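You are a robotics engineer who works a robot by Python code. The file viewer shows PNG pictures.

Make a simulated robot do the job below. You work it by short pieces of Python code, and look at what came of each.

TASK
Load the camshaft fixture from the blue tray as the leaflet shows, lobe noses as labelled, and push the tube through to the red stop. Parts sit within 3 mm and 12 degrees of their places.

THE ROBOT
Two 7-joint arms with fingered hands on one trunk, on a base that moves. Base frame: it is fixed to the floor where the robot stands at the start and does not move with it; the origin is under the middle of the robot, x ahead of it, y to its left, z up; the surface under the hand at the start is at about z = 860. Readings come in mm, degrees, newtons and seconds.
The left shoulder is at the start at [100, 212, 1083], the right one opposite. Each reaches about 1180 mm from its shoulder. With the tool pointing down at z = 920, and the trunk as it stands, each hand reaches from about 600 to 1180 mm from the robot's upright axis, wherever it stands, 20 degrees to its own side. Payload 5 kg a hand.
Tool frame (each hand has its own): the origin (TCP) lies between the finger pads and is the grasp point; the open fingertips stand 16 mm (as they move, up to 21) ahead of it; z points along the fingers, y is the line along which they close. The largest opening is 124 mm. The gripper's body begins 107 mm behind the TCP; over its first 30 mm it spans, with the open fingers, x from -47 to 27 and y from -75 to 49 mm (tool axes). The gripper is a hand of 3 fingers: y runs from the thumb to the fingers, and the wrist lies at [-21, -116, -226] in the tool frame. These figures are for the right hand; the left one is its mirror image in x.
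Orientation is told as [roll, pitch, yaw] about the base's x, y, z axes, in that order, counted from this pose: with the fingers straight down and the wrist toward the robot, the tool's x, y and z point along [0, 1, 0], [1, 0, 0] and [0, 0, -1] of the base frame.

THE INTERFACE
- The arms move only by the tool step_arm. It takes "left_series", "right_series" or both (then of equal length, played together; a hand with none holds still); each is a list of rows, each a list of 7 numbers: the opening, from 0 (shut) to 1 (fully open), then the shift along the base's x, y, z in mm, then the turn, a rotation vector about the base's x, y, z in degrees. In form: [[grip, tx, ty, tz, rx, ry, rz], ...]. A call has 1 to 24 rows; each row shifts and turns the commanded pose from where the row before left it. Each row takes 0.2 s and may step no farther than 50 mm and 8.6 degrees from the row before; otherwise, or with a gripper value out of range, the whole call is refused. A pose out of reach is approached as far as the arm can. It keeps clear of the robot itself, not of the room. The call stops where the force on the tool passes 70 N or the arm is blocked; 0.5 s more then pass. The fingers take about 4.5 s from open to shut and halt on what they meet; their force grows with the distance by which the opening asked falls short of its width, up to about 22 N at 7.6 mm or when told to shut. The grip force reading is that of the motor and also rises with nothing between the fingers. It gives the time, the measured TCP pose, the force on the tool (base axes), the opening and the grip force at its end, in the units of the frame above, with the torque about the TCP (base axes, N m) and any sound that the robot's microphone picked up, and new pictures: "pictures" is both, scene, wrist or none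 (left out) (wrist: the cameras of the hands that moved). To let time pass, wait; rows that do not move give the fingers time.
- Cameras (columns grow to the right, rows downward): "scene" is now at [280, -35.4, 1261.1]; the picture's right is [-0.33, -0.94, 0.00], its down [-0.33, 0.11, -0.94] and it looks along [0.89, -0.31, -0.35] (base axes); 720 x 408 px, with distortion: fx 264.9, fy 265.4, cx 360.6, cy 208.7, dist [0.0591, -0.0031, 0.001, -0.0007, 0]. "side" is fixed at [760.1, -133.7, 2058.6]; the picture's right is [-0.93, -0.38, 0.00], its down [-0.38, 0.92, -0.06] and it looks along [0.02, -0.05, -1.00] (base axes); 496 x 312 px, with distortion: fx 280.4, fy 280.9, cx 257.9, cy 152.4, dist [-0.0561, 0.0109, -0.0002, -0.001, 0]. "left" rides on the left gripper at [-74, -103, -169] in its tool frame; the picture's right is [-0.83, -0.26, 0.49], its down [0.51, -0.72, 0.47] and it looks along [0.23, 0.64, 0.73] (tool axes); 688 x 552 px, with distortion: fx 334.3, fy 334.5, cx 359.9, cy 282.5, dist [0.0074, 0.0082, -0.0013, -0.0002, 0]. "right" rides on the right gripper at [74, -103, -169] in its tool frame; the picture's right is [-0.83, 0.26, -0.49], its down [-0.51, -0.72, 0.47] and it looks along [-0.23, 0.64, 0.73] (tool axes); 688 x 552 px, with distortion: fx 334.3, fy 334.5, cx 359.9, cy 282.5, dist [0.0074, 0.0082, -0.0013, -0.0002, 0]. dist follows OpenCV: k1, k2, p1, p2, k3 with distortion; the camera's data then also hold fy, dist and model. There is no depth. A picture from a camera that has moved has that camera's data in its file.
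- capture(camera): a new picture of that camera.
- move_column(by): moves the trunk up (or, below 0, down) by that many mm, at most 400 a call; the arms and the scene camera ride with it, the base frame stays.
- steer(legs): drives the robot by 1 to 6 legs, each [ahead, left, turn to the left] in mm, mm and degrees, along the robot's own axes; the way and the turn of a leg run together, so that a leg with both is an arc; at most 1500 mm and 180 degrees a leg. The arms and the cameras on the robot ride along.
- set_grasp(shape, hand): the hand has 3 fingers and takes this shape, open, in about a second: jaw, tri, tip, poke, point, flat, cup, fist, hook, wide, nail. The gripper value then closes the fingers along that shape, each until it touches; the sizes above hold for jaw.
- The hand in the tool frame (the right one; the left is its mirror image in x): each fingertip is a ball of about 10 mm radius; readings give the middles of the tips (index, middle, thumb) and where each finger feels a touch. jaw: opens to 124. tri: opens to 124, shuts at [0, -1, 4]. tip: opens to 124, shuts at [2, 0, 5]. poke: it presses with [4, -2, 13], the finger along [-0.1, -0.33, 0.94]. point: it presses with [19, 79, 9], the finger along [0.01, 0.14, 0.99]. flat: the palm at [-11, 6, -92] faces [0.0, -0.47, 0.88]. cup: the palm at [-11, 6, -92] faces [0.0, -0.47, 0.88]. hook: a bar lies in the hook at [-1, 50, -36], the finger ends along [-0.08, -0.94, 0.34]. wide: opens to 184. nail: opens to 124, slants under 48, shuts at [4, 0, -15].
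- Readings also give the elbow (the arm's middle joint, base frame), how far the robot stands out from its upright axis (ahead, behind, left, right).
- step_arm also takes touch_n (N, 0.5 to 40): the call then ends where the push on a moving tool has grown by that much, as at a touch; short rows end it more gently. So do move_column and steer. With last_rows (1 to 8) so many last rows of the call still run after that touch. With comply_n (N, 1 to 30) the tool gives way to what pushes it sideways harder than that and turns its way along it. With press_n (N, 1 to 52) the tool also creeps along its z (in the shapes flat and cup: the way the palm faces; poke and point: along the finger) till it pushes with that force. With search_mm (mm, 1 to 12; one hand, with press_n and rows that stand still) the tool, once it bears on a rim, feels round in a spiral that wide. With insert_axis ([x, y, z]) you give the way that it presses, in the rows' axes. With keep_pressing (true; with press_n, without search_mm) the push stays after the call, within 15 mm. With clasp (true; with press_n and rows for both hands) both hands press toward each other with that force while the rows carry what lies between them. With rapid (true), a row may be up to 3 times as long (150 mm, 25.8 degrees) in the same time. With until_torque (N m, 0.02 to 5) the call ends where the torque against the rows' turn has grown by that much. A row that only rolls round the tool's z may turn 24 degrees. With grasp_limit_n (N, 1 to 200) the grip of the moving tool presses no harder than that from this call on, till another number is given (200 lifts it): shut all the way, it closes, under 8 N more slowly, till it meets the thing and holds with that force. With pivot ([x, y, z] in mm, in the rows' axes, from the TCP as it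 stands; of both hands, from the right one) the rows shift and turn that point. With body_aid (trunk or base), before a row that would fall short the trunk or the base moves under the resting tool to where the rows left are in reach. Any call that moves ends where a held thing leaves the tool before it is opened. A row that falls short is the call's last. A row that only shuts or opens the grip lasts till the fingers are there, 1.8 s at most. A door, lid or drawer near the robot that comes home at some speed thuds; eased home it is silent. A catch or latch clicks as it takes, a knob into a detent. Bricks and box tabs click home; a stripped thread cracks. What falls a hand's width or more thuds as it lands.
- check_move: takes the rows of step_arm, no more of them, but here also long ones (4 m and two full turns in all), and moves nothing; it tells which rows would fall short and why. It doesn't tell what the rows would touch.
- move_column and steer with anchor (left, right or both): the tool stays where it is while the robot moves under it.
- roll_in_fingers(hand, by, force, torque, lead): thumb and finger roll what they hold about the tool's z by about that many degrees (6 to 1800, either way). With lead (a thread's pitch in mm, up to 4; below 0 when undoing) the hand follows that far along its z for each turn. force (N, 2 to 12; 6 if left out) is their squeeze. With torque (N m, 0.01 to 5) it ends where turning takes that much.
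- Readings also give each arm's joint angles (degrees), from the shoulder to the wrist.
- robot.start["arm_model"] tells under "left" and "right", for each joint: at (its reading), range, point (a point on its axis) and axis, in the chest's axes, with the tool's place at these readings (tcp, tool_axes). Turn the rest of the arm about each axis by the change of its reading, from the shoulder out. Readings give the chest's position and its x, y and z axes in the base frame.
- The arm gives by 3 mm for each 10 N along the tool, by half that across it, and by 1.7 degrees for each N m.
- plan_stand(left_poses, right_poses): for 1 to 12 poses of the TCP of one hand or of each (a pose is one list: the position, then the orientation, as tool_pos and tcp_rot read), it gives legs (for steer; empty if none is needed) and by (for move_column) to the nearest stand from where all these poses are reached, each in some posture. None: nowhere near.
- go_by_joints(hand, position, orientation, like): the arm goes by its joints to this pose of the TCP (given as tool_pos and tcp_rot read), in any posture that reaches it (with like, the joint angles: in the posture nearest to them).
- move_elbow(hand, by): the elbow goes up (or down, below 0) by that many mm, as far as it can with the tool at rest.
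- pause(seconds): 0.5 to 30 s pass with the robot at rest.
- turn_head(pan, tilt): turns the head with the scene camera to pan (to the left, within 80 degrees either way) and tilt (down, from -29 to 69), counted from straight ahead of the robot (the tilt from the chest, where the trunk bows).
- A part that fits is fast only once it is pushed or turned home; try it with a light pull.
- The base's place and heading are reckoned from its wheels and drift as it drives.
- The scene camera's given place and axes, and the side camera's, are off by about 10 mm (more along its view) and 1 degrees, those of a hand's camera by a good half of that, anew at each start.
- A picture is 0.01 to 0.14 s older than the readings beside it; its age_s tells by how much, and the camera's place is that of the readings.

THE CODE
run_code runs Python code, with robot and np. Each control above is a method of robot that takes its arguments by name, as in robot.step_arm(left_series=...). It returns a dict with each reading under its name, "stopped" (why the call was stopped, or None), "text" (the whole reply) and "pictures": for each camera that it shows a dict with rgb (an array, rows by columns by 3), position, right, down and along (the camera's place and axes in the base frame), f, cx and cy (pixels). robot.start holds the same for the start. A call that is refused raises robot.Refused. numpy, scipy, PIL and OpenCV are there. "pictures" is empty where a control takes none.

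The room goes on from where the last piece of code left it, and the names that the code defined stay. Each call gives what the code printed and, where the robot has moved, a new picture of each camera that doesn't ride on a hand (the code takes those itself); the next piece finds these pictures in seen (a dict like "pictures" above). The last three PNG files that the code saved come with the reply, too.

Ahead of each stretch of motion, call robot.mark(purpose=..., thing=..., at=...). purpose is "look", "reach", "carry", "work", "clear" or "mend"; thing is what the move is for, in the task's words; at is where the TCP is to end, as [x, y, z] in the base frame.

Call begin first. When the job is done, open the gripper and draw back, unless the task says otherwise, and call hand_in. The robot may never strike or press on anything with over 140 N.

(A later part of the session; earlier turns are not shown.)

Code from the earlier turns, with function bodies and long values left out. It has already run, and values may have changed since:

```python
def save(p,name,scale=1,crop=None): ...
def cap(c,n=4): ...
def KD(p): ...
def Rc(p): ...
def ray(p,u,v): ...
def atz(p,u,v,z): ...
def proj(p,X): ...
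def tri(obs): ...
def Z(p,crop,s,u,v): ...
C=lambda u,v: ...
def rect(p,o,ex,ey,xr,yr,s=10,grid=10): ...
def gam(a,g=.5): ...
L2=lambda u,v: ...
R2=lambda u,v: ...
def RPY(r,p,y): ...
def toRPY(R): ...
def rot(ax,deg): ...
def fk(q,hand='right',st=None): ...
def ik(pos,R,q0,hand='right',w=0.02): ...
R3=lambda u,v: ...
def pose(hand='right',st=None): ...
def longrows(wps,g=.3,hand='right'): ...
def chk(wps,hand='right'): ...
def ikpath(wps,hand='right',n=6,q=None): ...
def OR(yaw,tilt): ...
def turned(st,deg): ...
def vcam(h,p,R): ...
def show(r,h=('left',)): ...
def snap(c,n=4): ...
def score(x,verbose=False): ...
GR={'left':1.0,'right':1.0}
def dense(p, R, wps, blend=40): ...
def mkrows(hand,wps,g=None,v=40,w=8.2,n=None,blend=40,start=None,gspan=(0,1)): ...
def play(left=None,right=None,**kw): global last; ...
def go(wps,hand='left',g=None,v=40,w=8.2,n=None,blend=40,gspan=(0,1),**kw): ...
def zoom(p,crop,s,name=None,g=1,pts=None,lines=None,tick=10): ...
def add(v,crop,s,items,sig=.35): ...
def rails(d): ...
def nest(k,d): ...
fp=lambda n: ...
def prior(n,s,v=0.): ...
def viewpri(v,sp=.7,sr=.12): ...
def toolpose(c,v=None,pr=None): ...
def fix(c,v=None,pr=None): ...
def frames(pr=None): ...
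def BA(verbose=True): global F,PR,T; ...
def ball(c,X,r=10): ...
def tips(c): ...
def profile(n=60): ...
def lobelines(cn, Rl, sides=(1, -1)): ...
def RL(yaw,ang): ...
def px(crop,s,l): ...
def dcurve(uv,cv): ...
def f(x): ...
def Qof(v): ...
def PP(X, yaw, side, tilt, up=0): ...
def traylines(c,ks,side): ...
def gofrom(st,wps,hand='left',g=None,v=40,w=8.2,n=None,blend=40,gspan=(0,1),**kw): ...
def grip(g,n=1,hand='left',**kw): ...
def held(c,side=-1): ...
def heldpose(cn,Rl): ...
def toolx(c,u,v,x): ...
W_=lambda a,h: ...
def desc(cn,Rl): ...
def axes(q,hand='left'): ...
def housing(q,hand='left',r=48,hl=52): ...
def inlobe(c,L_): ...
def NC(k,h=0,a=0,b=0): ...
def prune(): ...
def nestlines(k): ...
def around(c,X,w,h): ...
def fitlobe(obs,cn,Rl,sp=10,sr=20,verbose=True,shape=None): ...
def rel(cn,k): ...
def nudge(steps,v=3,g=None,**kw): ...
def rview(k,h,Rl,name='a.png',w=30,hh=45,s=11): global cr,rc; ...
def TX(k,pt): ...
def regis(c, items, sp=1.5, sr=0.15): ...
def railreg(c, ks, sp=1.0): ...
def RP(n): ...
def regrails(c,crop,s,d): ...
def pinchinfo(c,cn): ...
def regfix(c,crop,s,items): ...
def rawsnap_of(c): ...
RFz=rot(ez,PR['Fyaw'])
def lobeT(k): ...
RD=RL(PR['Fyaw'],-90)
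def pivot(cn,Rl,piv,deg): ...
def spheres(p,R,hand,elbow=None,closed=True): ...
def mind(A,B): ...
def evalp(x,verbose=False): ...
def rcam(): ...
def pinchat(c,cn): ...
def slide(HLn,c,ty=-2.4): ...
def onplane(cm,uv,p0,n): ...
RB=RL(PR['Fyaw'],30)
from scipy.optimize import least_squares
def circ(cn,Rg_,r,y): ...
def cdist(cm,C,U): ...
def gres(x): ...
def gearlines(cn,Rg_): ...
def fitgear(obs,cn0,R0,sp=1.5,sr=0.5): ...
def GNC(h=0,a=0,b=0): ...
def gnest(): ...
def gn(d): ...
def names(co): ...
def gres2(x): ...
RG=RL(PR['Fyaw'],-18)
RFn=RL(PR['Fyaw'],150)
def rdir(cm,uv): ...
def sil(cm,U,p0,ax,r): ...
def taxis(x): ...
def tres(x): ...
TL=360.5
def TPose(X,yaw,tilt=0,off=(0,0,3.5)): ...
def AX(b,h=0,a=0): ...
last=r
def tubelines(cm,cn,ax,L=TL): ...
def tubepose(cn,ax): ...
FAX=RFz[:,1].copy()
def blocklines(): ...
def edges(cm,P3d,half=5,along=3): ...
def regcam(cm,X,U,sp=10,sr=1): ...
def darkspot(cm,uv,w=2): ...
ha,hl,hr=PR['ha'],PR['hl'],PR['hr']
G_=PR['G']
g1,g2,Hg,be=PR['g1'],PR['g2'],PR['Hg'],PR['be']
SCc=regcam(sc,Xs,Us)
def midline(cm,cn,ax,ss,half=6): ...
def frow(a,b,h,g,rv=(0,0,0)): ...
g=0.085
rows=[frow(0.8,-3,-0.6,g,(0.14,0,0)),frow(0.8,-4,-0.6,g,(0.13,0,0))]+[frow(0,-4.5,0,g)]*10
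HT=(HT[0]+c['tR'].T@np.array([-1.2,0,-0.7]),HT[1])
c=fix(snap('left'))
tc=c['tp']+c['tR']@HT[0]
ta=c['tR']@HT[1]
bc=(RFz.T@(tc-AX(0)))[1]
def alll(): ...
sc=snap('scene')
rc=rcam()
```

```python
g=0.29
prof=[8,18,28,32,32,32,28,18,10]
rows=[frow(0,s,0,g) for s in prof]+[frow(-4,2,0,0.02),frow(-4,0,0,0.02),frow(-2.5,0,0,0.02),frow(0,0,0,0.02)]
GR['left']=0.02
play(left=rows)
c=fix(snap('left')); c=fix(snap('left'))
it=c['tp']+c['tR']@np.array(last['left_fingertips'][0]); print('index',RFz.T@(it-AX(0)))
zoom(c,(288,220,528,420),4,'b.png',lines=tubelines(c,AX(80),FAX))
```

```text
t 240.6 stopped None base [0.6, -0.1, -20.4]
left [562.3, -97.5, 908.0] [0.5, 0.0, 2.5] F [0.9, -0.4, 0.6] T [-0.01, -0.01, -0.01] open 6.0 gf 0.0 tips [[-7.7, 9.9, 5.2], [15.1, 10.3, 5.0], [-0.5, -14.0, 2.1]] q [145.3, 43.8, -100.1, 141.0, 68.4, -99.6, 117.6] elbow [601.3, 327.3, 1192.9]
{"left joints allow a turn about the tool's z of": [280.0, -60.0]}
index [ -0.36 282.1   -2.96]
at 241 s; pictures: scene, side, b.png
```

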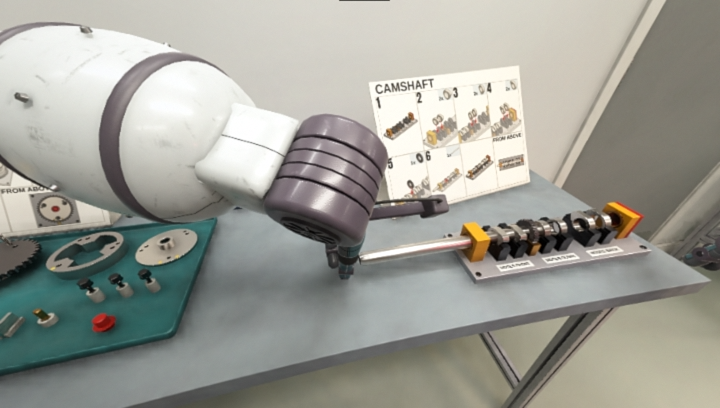

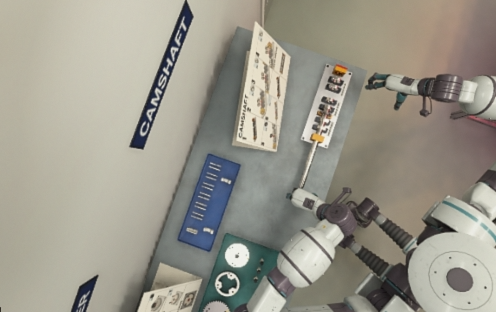

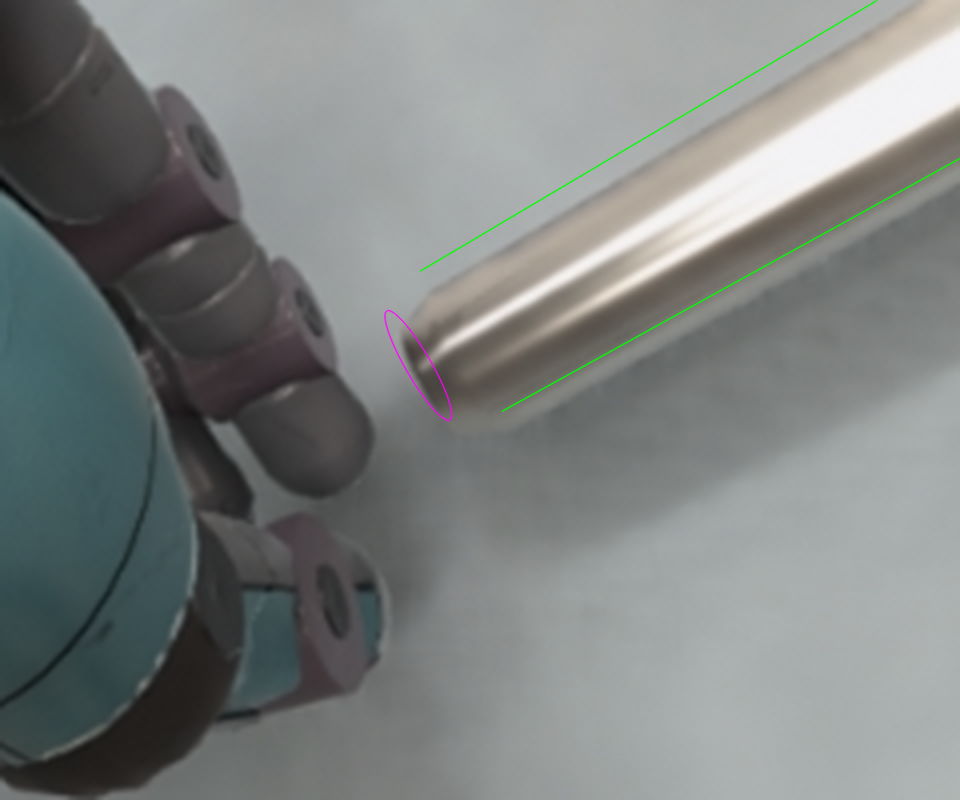

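```python
g=0.02
robot.mark(purpose="work",thing="tube through to the red stop",at=[float(v) for v in AX(115,3,-10)])
rows=[frow(-0.4,-4,0.3,g)]*3+[frow(0.1,-5,0.12,g)]*8+[frow(0,-5,0,g)]*13
play(left=rows,touch_n=14)
c=fix(snap('left')); rc=rcam()
it=c['tp']+c['tR']@np.array(last['left_fingertips'][0]); print('index',RFz.T@(it-AX(0)))
zoom(rc,(50,50,430,235),3,'a.png',lines=alll())
zoom(c,(288,120,688,420),2,'b.png')
```

```text
t 245.9 stopped None base [0.5, -0.2, -20.4]
left [569.1, -214.5, 910.2] [0.5, 0.0, 2.5] F [-1.4, 1.3, -0.5] T [-0.01, -0.01, 0.03] open 4.2 gf 0.0 tips [[-9.0, 11.3, 5.1], [15.1, 10.3, 5.0], [0.7, -12.0, 4.0]] q [144.3, 28.2, -99.0, 128.6, 70.6, -99.9, 120.9] elbow [630.6, 197.5, 1204.0]
{'left_touch': [[-17.6, 14.5, -1.9], None, None], "left joints allow a turn about the tool's z of": [280.0, -70.0]}
index [  1.73 162.99   0.17]
at 246 s; pictures: scene, side, a.png, b.png
```

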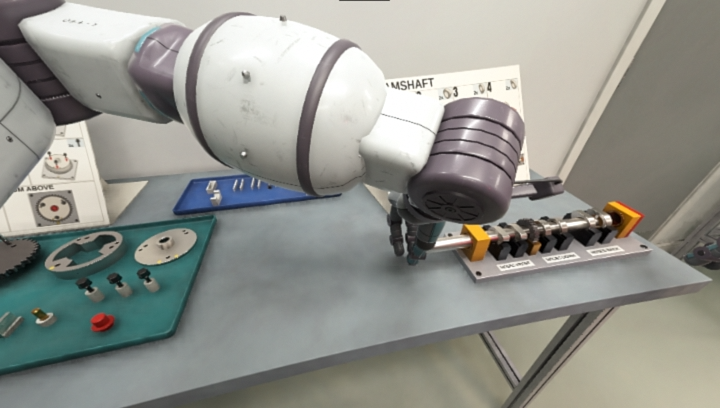

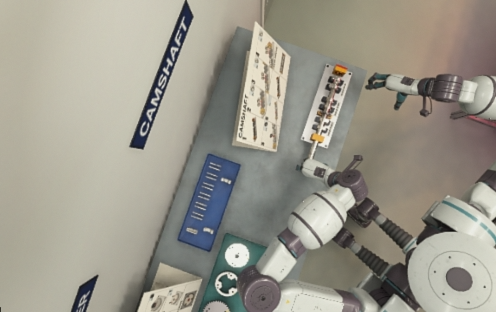

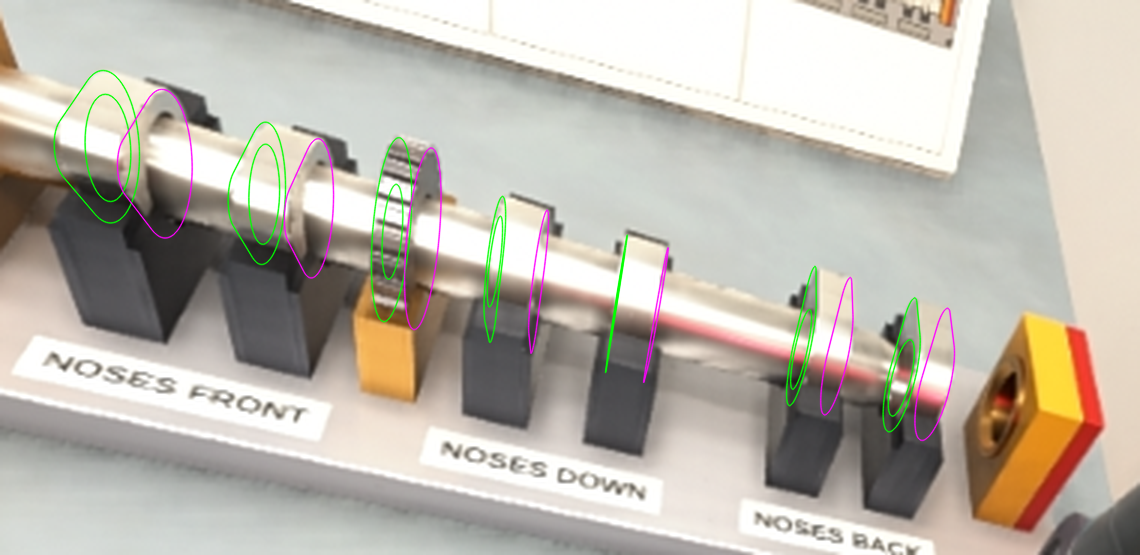

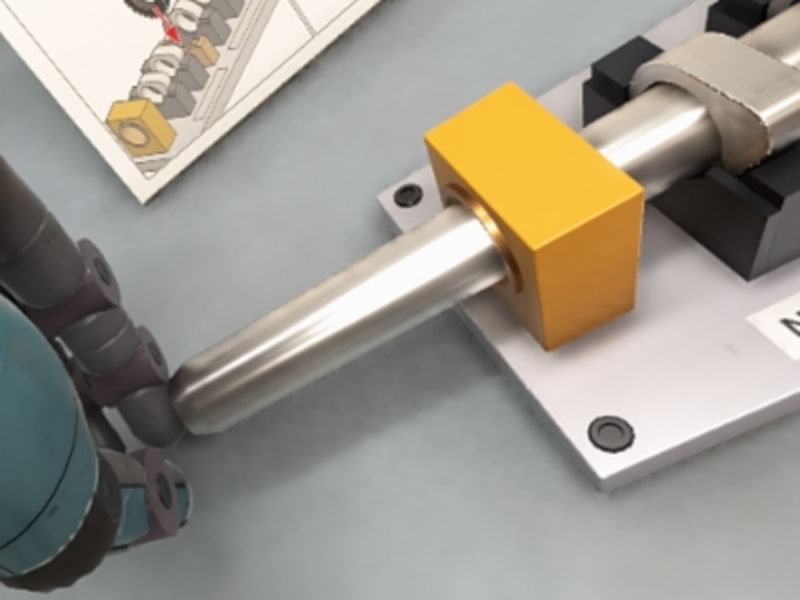

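```python
rows=[frow(-0.1,-5,-0.08,g)]*10+[frow(0,-2.5,0,g)]+[frow(0,-1.5,0,g)]*11
play(left=rows,touch_n=7)
print([l for l in last['text'].split('\n') if 'sound' in l.lower() or 'stop' in l.lower()])
c=fix(snap('left')); rc=rcam()
it=c['tp']+c['tR']@np.array(last['left_fingertips'][0]); print('index',RFz.T@(it-AX(0)))
t=last.get('left_touch')
if t and t[0] is not None: print('touch',RFz.T@(c['tp']+c['tR']@np.array(t[0])-AX(0)))
zoom(rc,(50,50,430,235),3,'a.png',lines=alll())
crF=(328,170,628,400)
zoom(c,crF,4,'b.png')
```

```text
t 250.1 stopped stopped in row 19 (left hand): the force on the tool changed by as much as was asked; the commanded pose now lies on the row's line, as far along as the tool got base [0.6, -0.2, -20.4]
left [569.3, -275.1, 908.8] [0.4, -0.1, 2.6] F [-1.2, 5.1, 0.8] T [-0.05, -0.02, 0.11] open 3.5 gf 0.1 tips [[-8.0, 11.2, 4.4], [15.1, 10.3, 5.0], [0.7, -12.0, 4.0]] q [143.2, 21.1, -98.5, 121.4, 70.7, -99.9, 121.0] elbow [633.3, 140.9, 1203.1]
{'left_touch': [[-15.5, 15.6, -2.6], None, None], "left joints allow a turn about the tool's z of": [280.0, -60.0], 'stopped in row 19 (left hand)': "the force on the tool changed by as much as was asked; the commanded pose now lies on the row's line, as far along as the tool got"}
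["stopped in row 19 (left hand): the force on the tool changed by as much as was asked; the commanded pose now lies on the row's line, as far along as the tool got"]
index [ -0.09 103.94  -1.07]
touch [ 4.33 96.42  5.89]
at 250 s; pictures: scene, side, a.png, b.png
```

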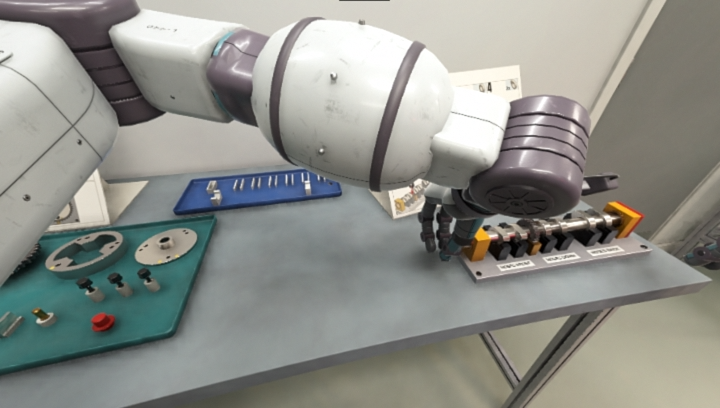

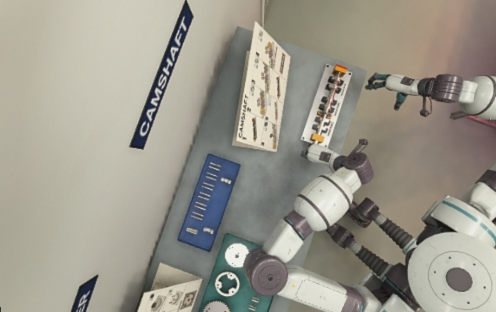

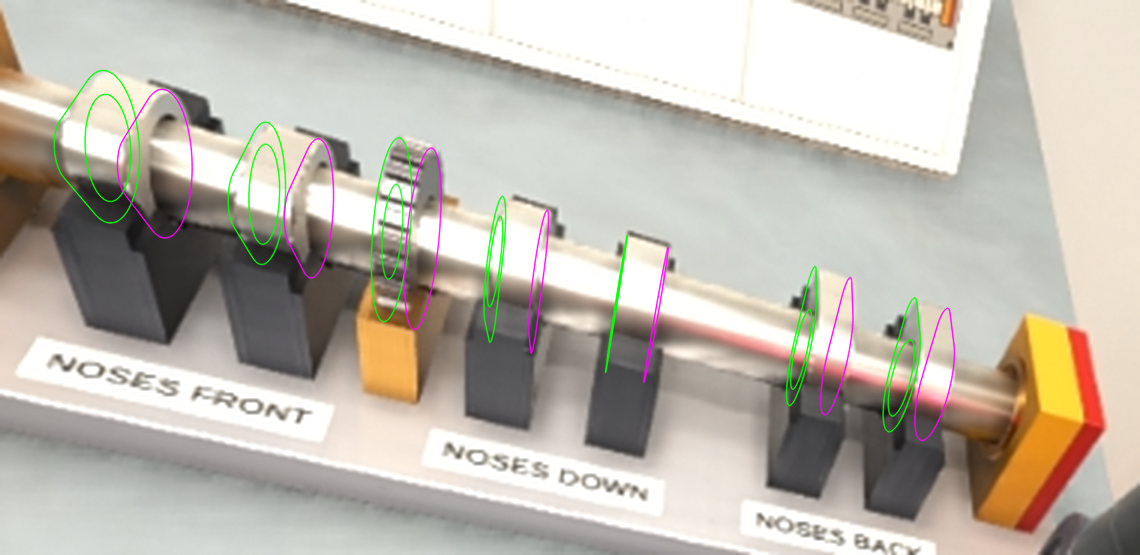

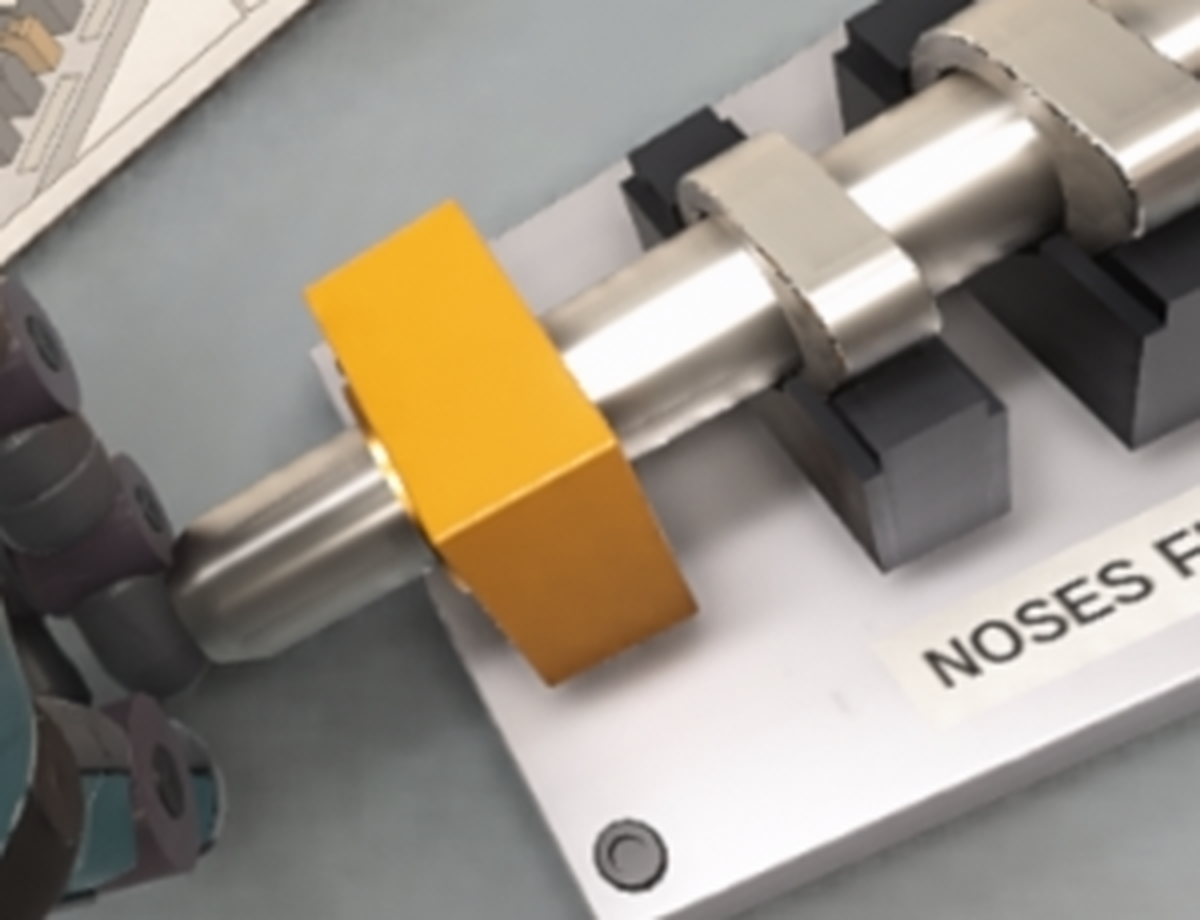

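```python
c2=regfix(c,crF,4,[('F(G,g1,Hg)',(305,290)),('F(G,g2,Hg)',(452,199)),('F(-G,g1,Hg)',(437,543)),('F(-G,g2,Hg)',(615,441)),('F(-G,g1,0)',(550,688)),('F(-G,g2,0)',(698,611)),('F(-ha,hl,0)',(630,854))]+nest(1,{'-A,W,0':(886,573),'-A,-W,0':(1010,511)})+nest(2,{'-A,W,0':(1133,451)}))
U=px(crF,4,[(168,583),(182,622),(208,657)])
r=least_squares(lambda x:cdist(c2,circ(AX(x[0]),RFz,9.4,0),U),[96.]); print('rear end b',r.x,r.fun,'tip b',r.x-TL,'stop face about -263')
zoom(c2,crF,4,'b.png',lines=blocklines()+tubelines(c2,AX(-263+TL/2),FAX)+lobelines(NC(1),RFn))
```

```text
regis [ 1.11  1.18 -0.71 -0.06 -0.08  0.12] 0.33286351206139103
rear end b [95.61] [-0.92  0.28  0.68] tip b [-264.89] stop face about -263
at 250 s; pictures: b.png
```

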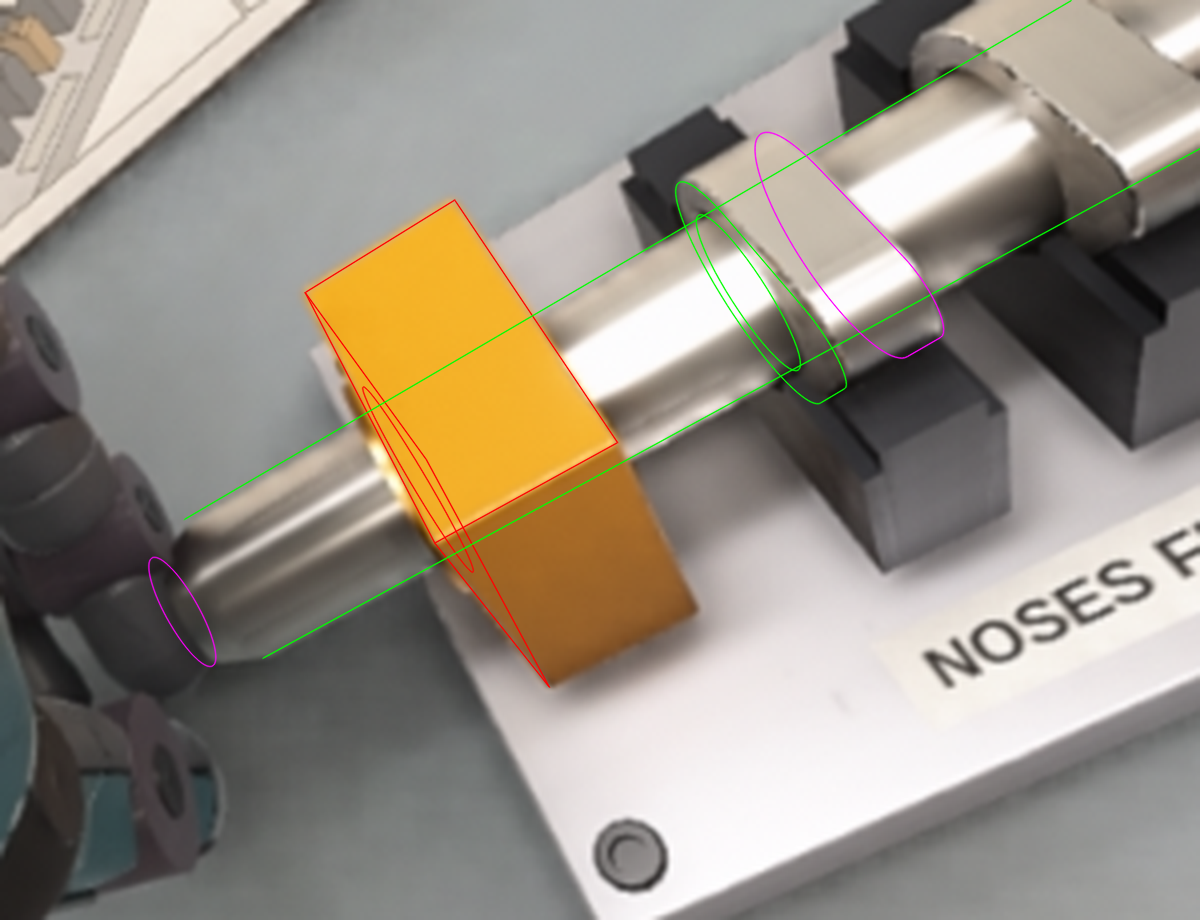

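```python
p,R=pose('left'); pr_,Rr_=pose('right')
pe=np.array([630,-70,1020.])
robot.mark(purpose="clear",thing="loaded camshaft fixture",at=[float(v) for v in pe])
GR['left']=0.02
Lr=[frow(0,4,0,0.02),frow(0,9,0,0.02),frow(0,14,2,0.02)]
rest=pe-p-RFz@np.array([0,27,2.])
w_=np.array([1.6,2.2,2.6,2.6,2.6,2.4,2.0,1.6,1.2,0.8,0.5,0.3]); w_/=w_.sum()
Lr+=[[1.0,*(rest*k),0,0,0] for k in w_]
Rr=[[1.0,0,0,0,0,0,0]]*3+[[1.0,*(np.array([-40,-10,25.])*k),0,0,0] for k in w_]
Lr.append([1.0,0,0,0,0,0,0]); Rr.append([1.0,0,0,0,0,0,0])
print(robot.check_move(left_series=Lr,right_series=Rr)['text'][:120])
GR['left']=1.0
play(left=Lr,right=Rr)
rc=fix(snap('right')); sc=snap('scene')
zoom(rc,(0,40,440,260),3,'a.png',g=0.8)
zoom(sc,(430,190,660,290),5,'b.png')
```

```text
every row is in reach
left fingertips at the last pose, as now bent (base frame): [[642.0, -77.0, 1015.0], [641.0, -54.0
t 253.7 stopped None base [0.5, -0.1, -20.4]
left [630.3, -69.9, 1018.5] [0.4, 0.0, 2.4] F [-0.5, -0.1, -0.1] T [-0.05, -0.01, 0.0] open 115.5 gf 0.0 tips [[-8.1, 70.8, 4.1], [16.0, 70.4, 5.1], [0.2, -72.2, 1.8]] q [152.7, 50.5, -93.7, 131.9, 77.1, -99.7, 100.2] elbow [569.4, 381.0, 1221.6]
right [358.2, -608.5, 960.3] [7.8, 1.7, -17.8] F [0.1, -0.1, 0.6] T [0.01, 0.0, -0.03] open 123.7 gf 0.0 tips [[9.2, 71.3, 4.2], [-16.1, 71.1, 5.6], [0.1, -72.2, 1.8]] q [104.9, 102.0, -55.6, 129.3, -88.8, 62.8, -148.6] elbow [-199.9, -658.5, 1119.5]
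{"left joints allow a turn about the tool's z of": [260.0, -80.0], "right joints allow a turn about the tool's z of": [70.0, -10.0]}
at 255 s; pictures: scene, side, a.png, b.png
```

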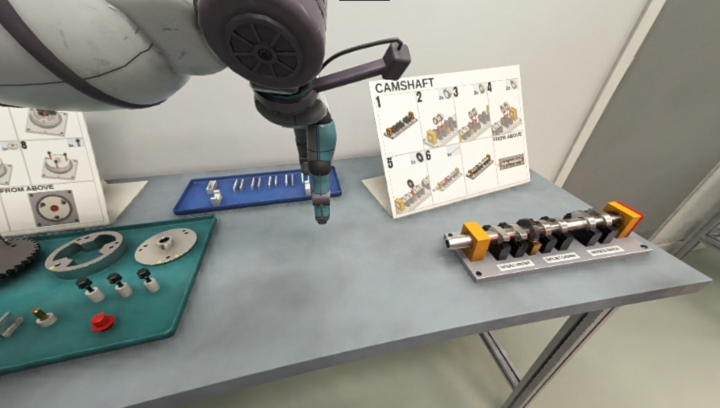

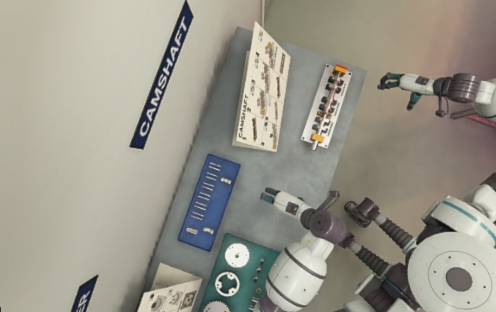

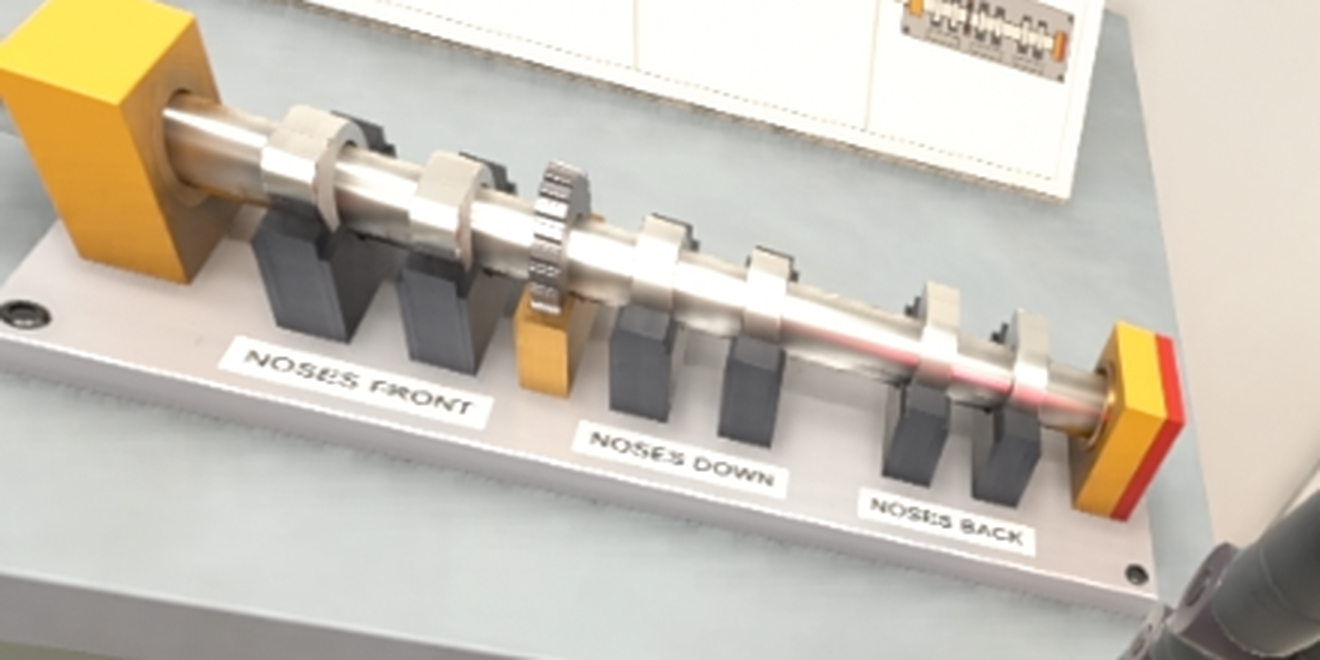

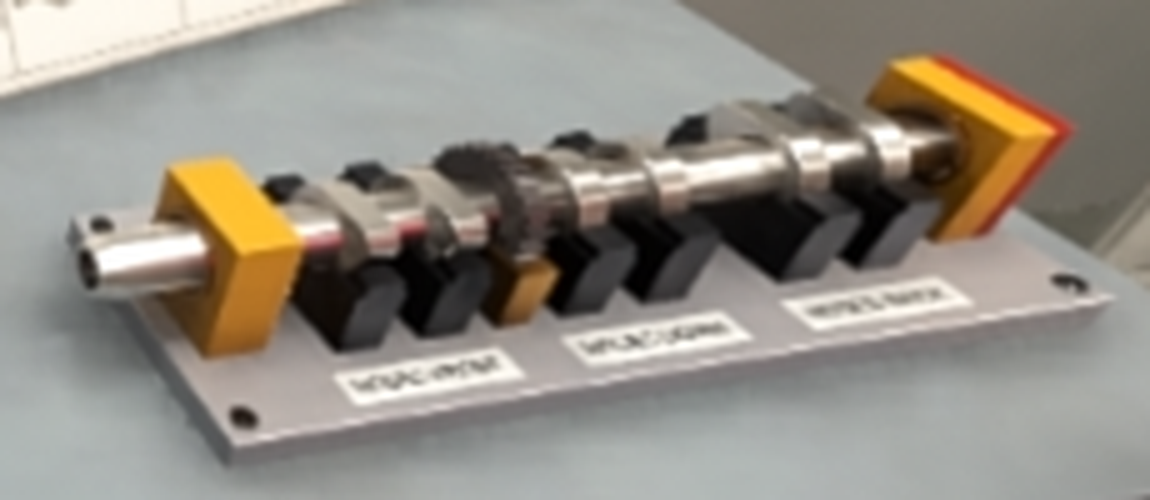

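```python
cS=(430,190,660,290)
Xs=[F(ha,hl,0),F(-ha,hl,0),F(-G_,g1,0),F(-G_,g2,0),F(-G_,g1,Hg),F(-G_,g2,Hg),F(G_,g1,Hg),F(G_,g2,Hg),F(-ha,hr,0),F(-G_,be,Hg),F(G_,be,Hg)]
S2=regcam(sc,Xs,px(cS,5,[(100,224),(243,417),(207,357),(267,350),(240,254),(305,246),(170,164),(230,157),(1071,284),(1028,135),(895,60)]))
zoom(S2,cS,6,'b.png',lines=[l for l in alll() if l[1]==(0,255,0)]+tubelines(S2,AX(95.6-TL/2),FAX)[2:3])
cR=(0,40,440,260)
R2c=regfix(rc,cR,3,[('F(-G,g2,0)',(188,285)),('F(-G,g2,Hg)',(117,105)),('F(G,g2,Hg)',(195,14)),('F(-ha,hl,0)',(24,314)),('F(-ha,hr,0)',(1136,574)),('F(G,be,Hg)',(1119,322))]+nest(3,{'-A,W,0':(611,409),'-A,-W,0':(666,423)})+nest(6,{'-A,W,0':(974,497),'-A,-W,0':(1016,508)}))
zoom(R2c,cR,3,'a.png',g=0.8,lines=alll())
```

```text
reg [ 0.9   1.88 18.56  0.34  1.1   0.64] 0.37496143958323236
regis [ 2.31  1.03 -0.31 -0.01  0.05 -0.06] 0.29350130625900883
at 255 s; pictures: b.png, a.png
```

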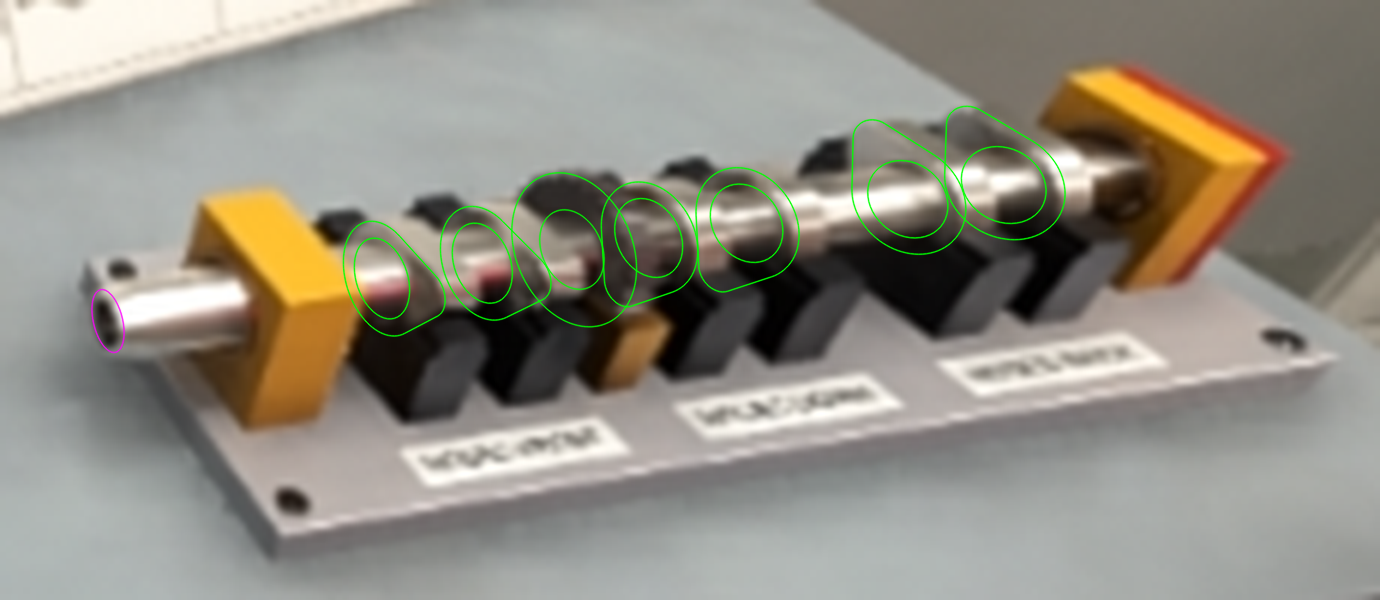

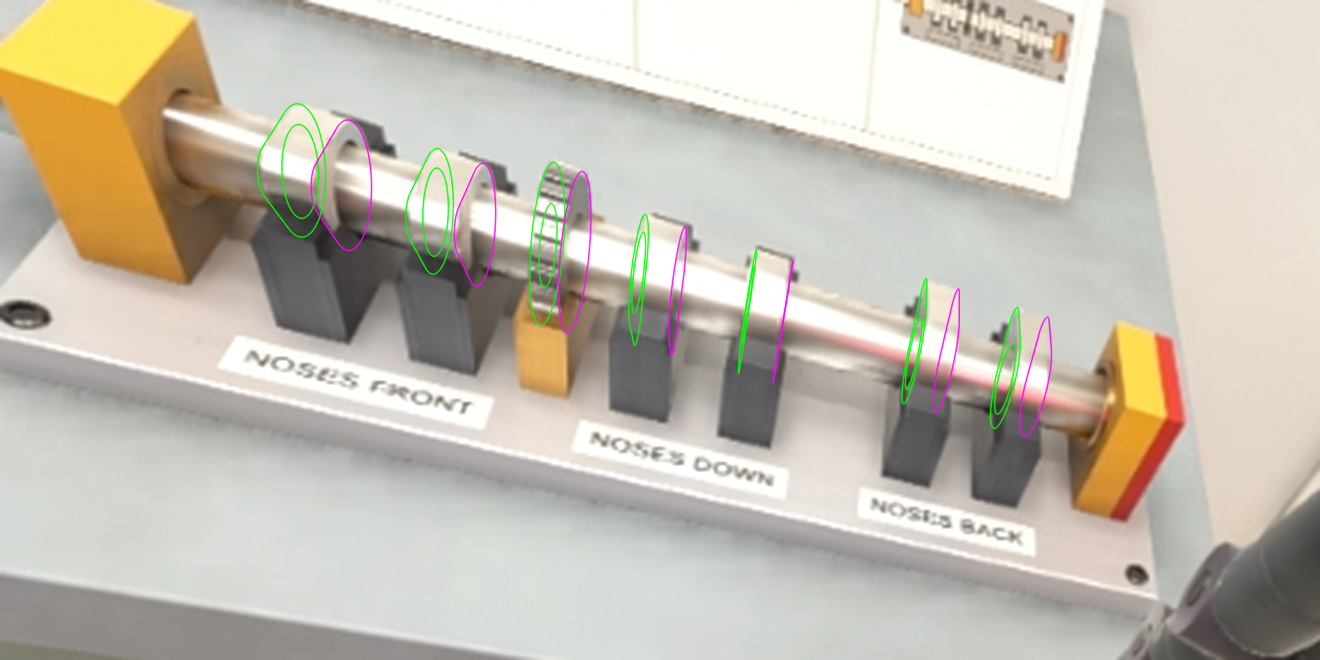

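Request:
hand_in()

```text
Handed in.
```

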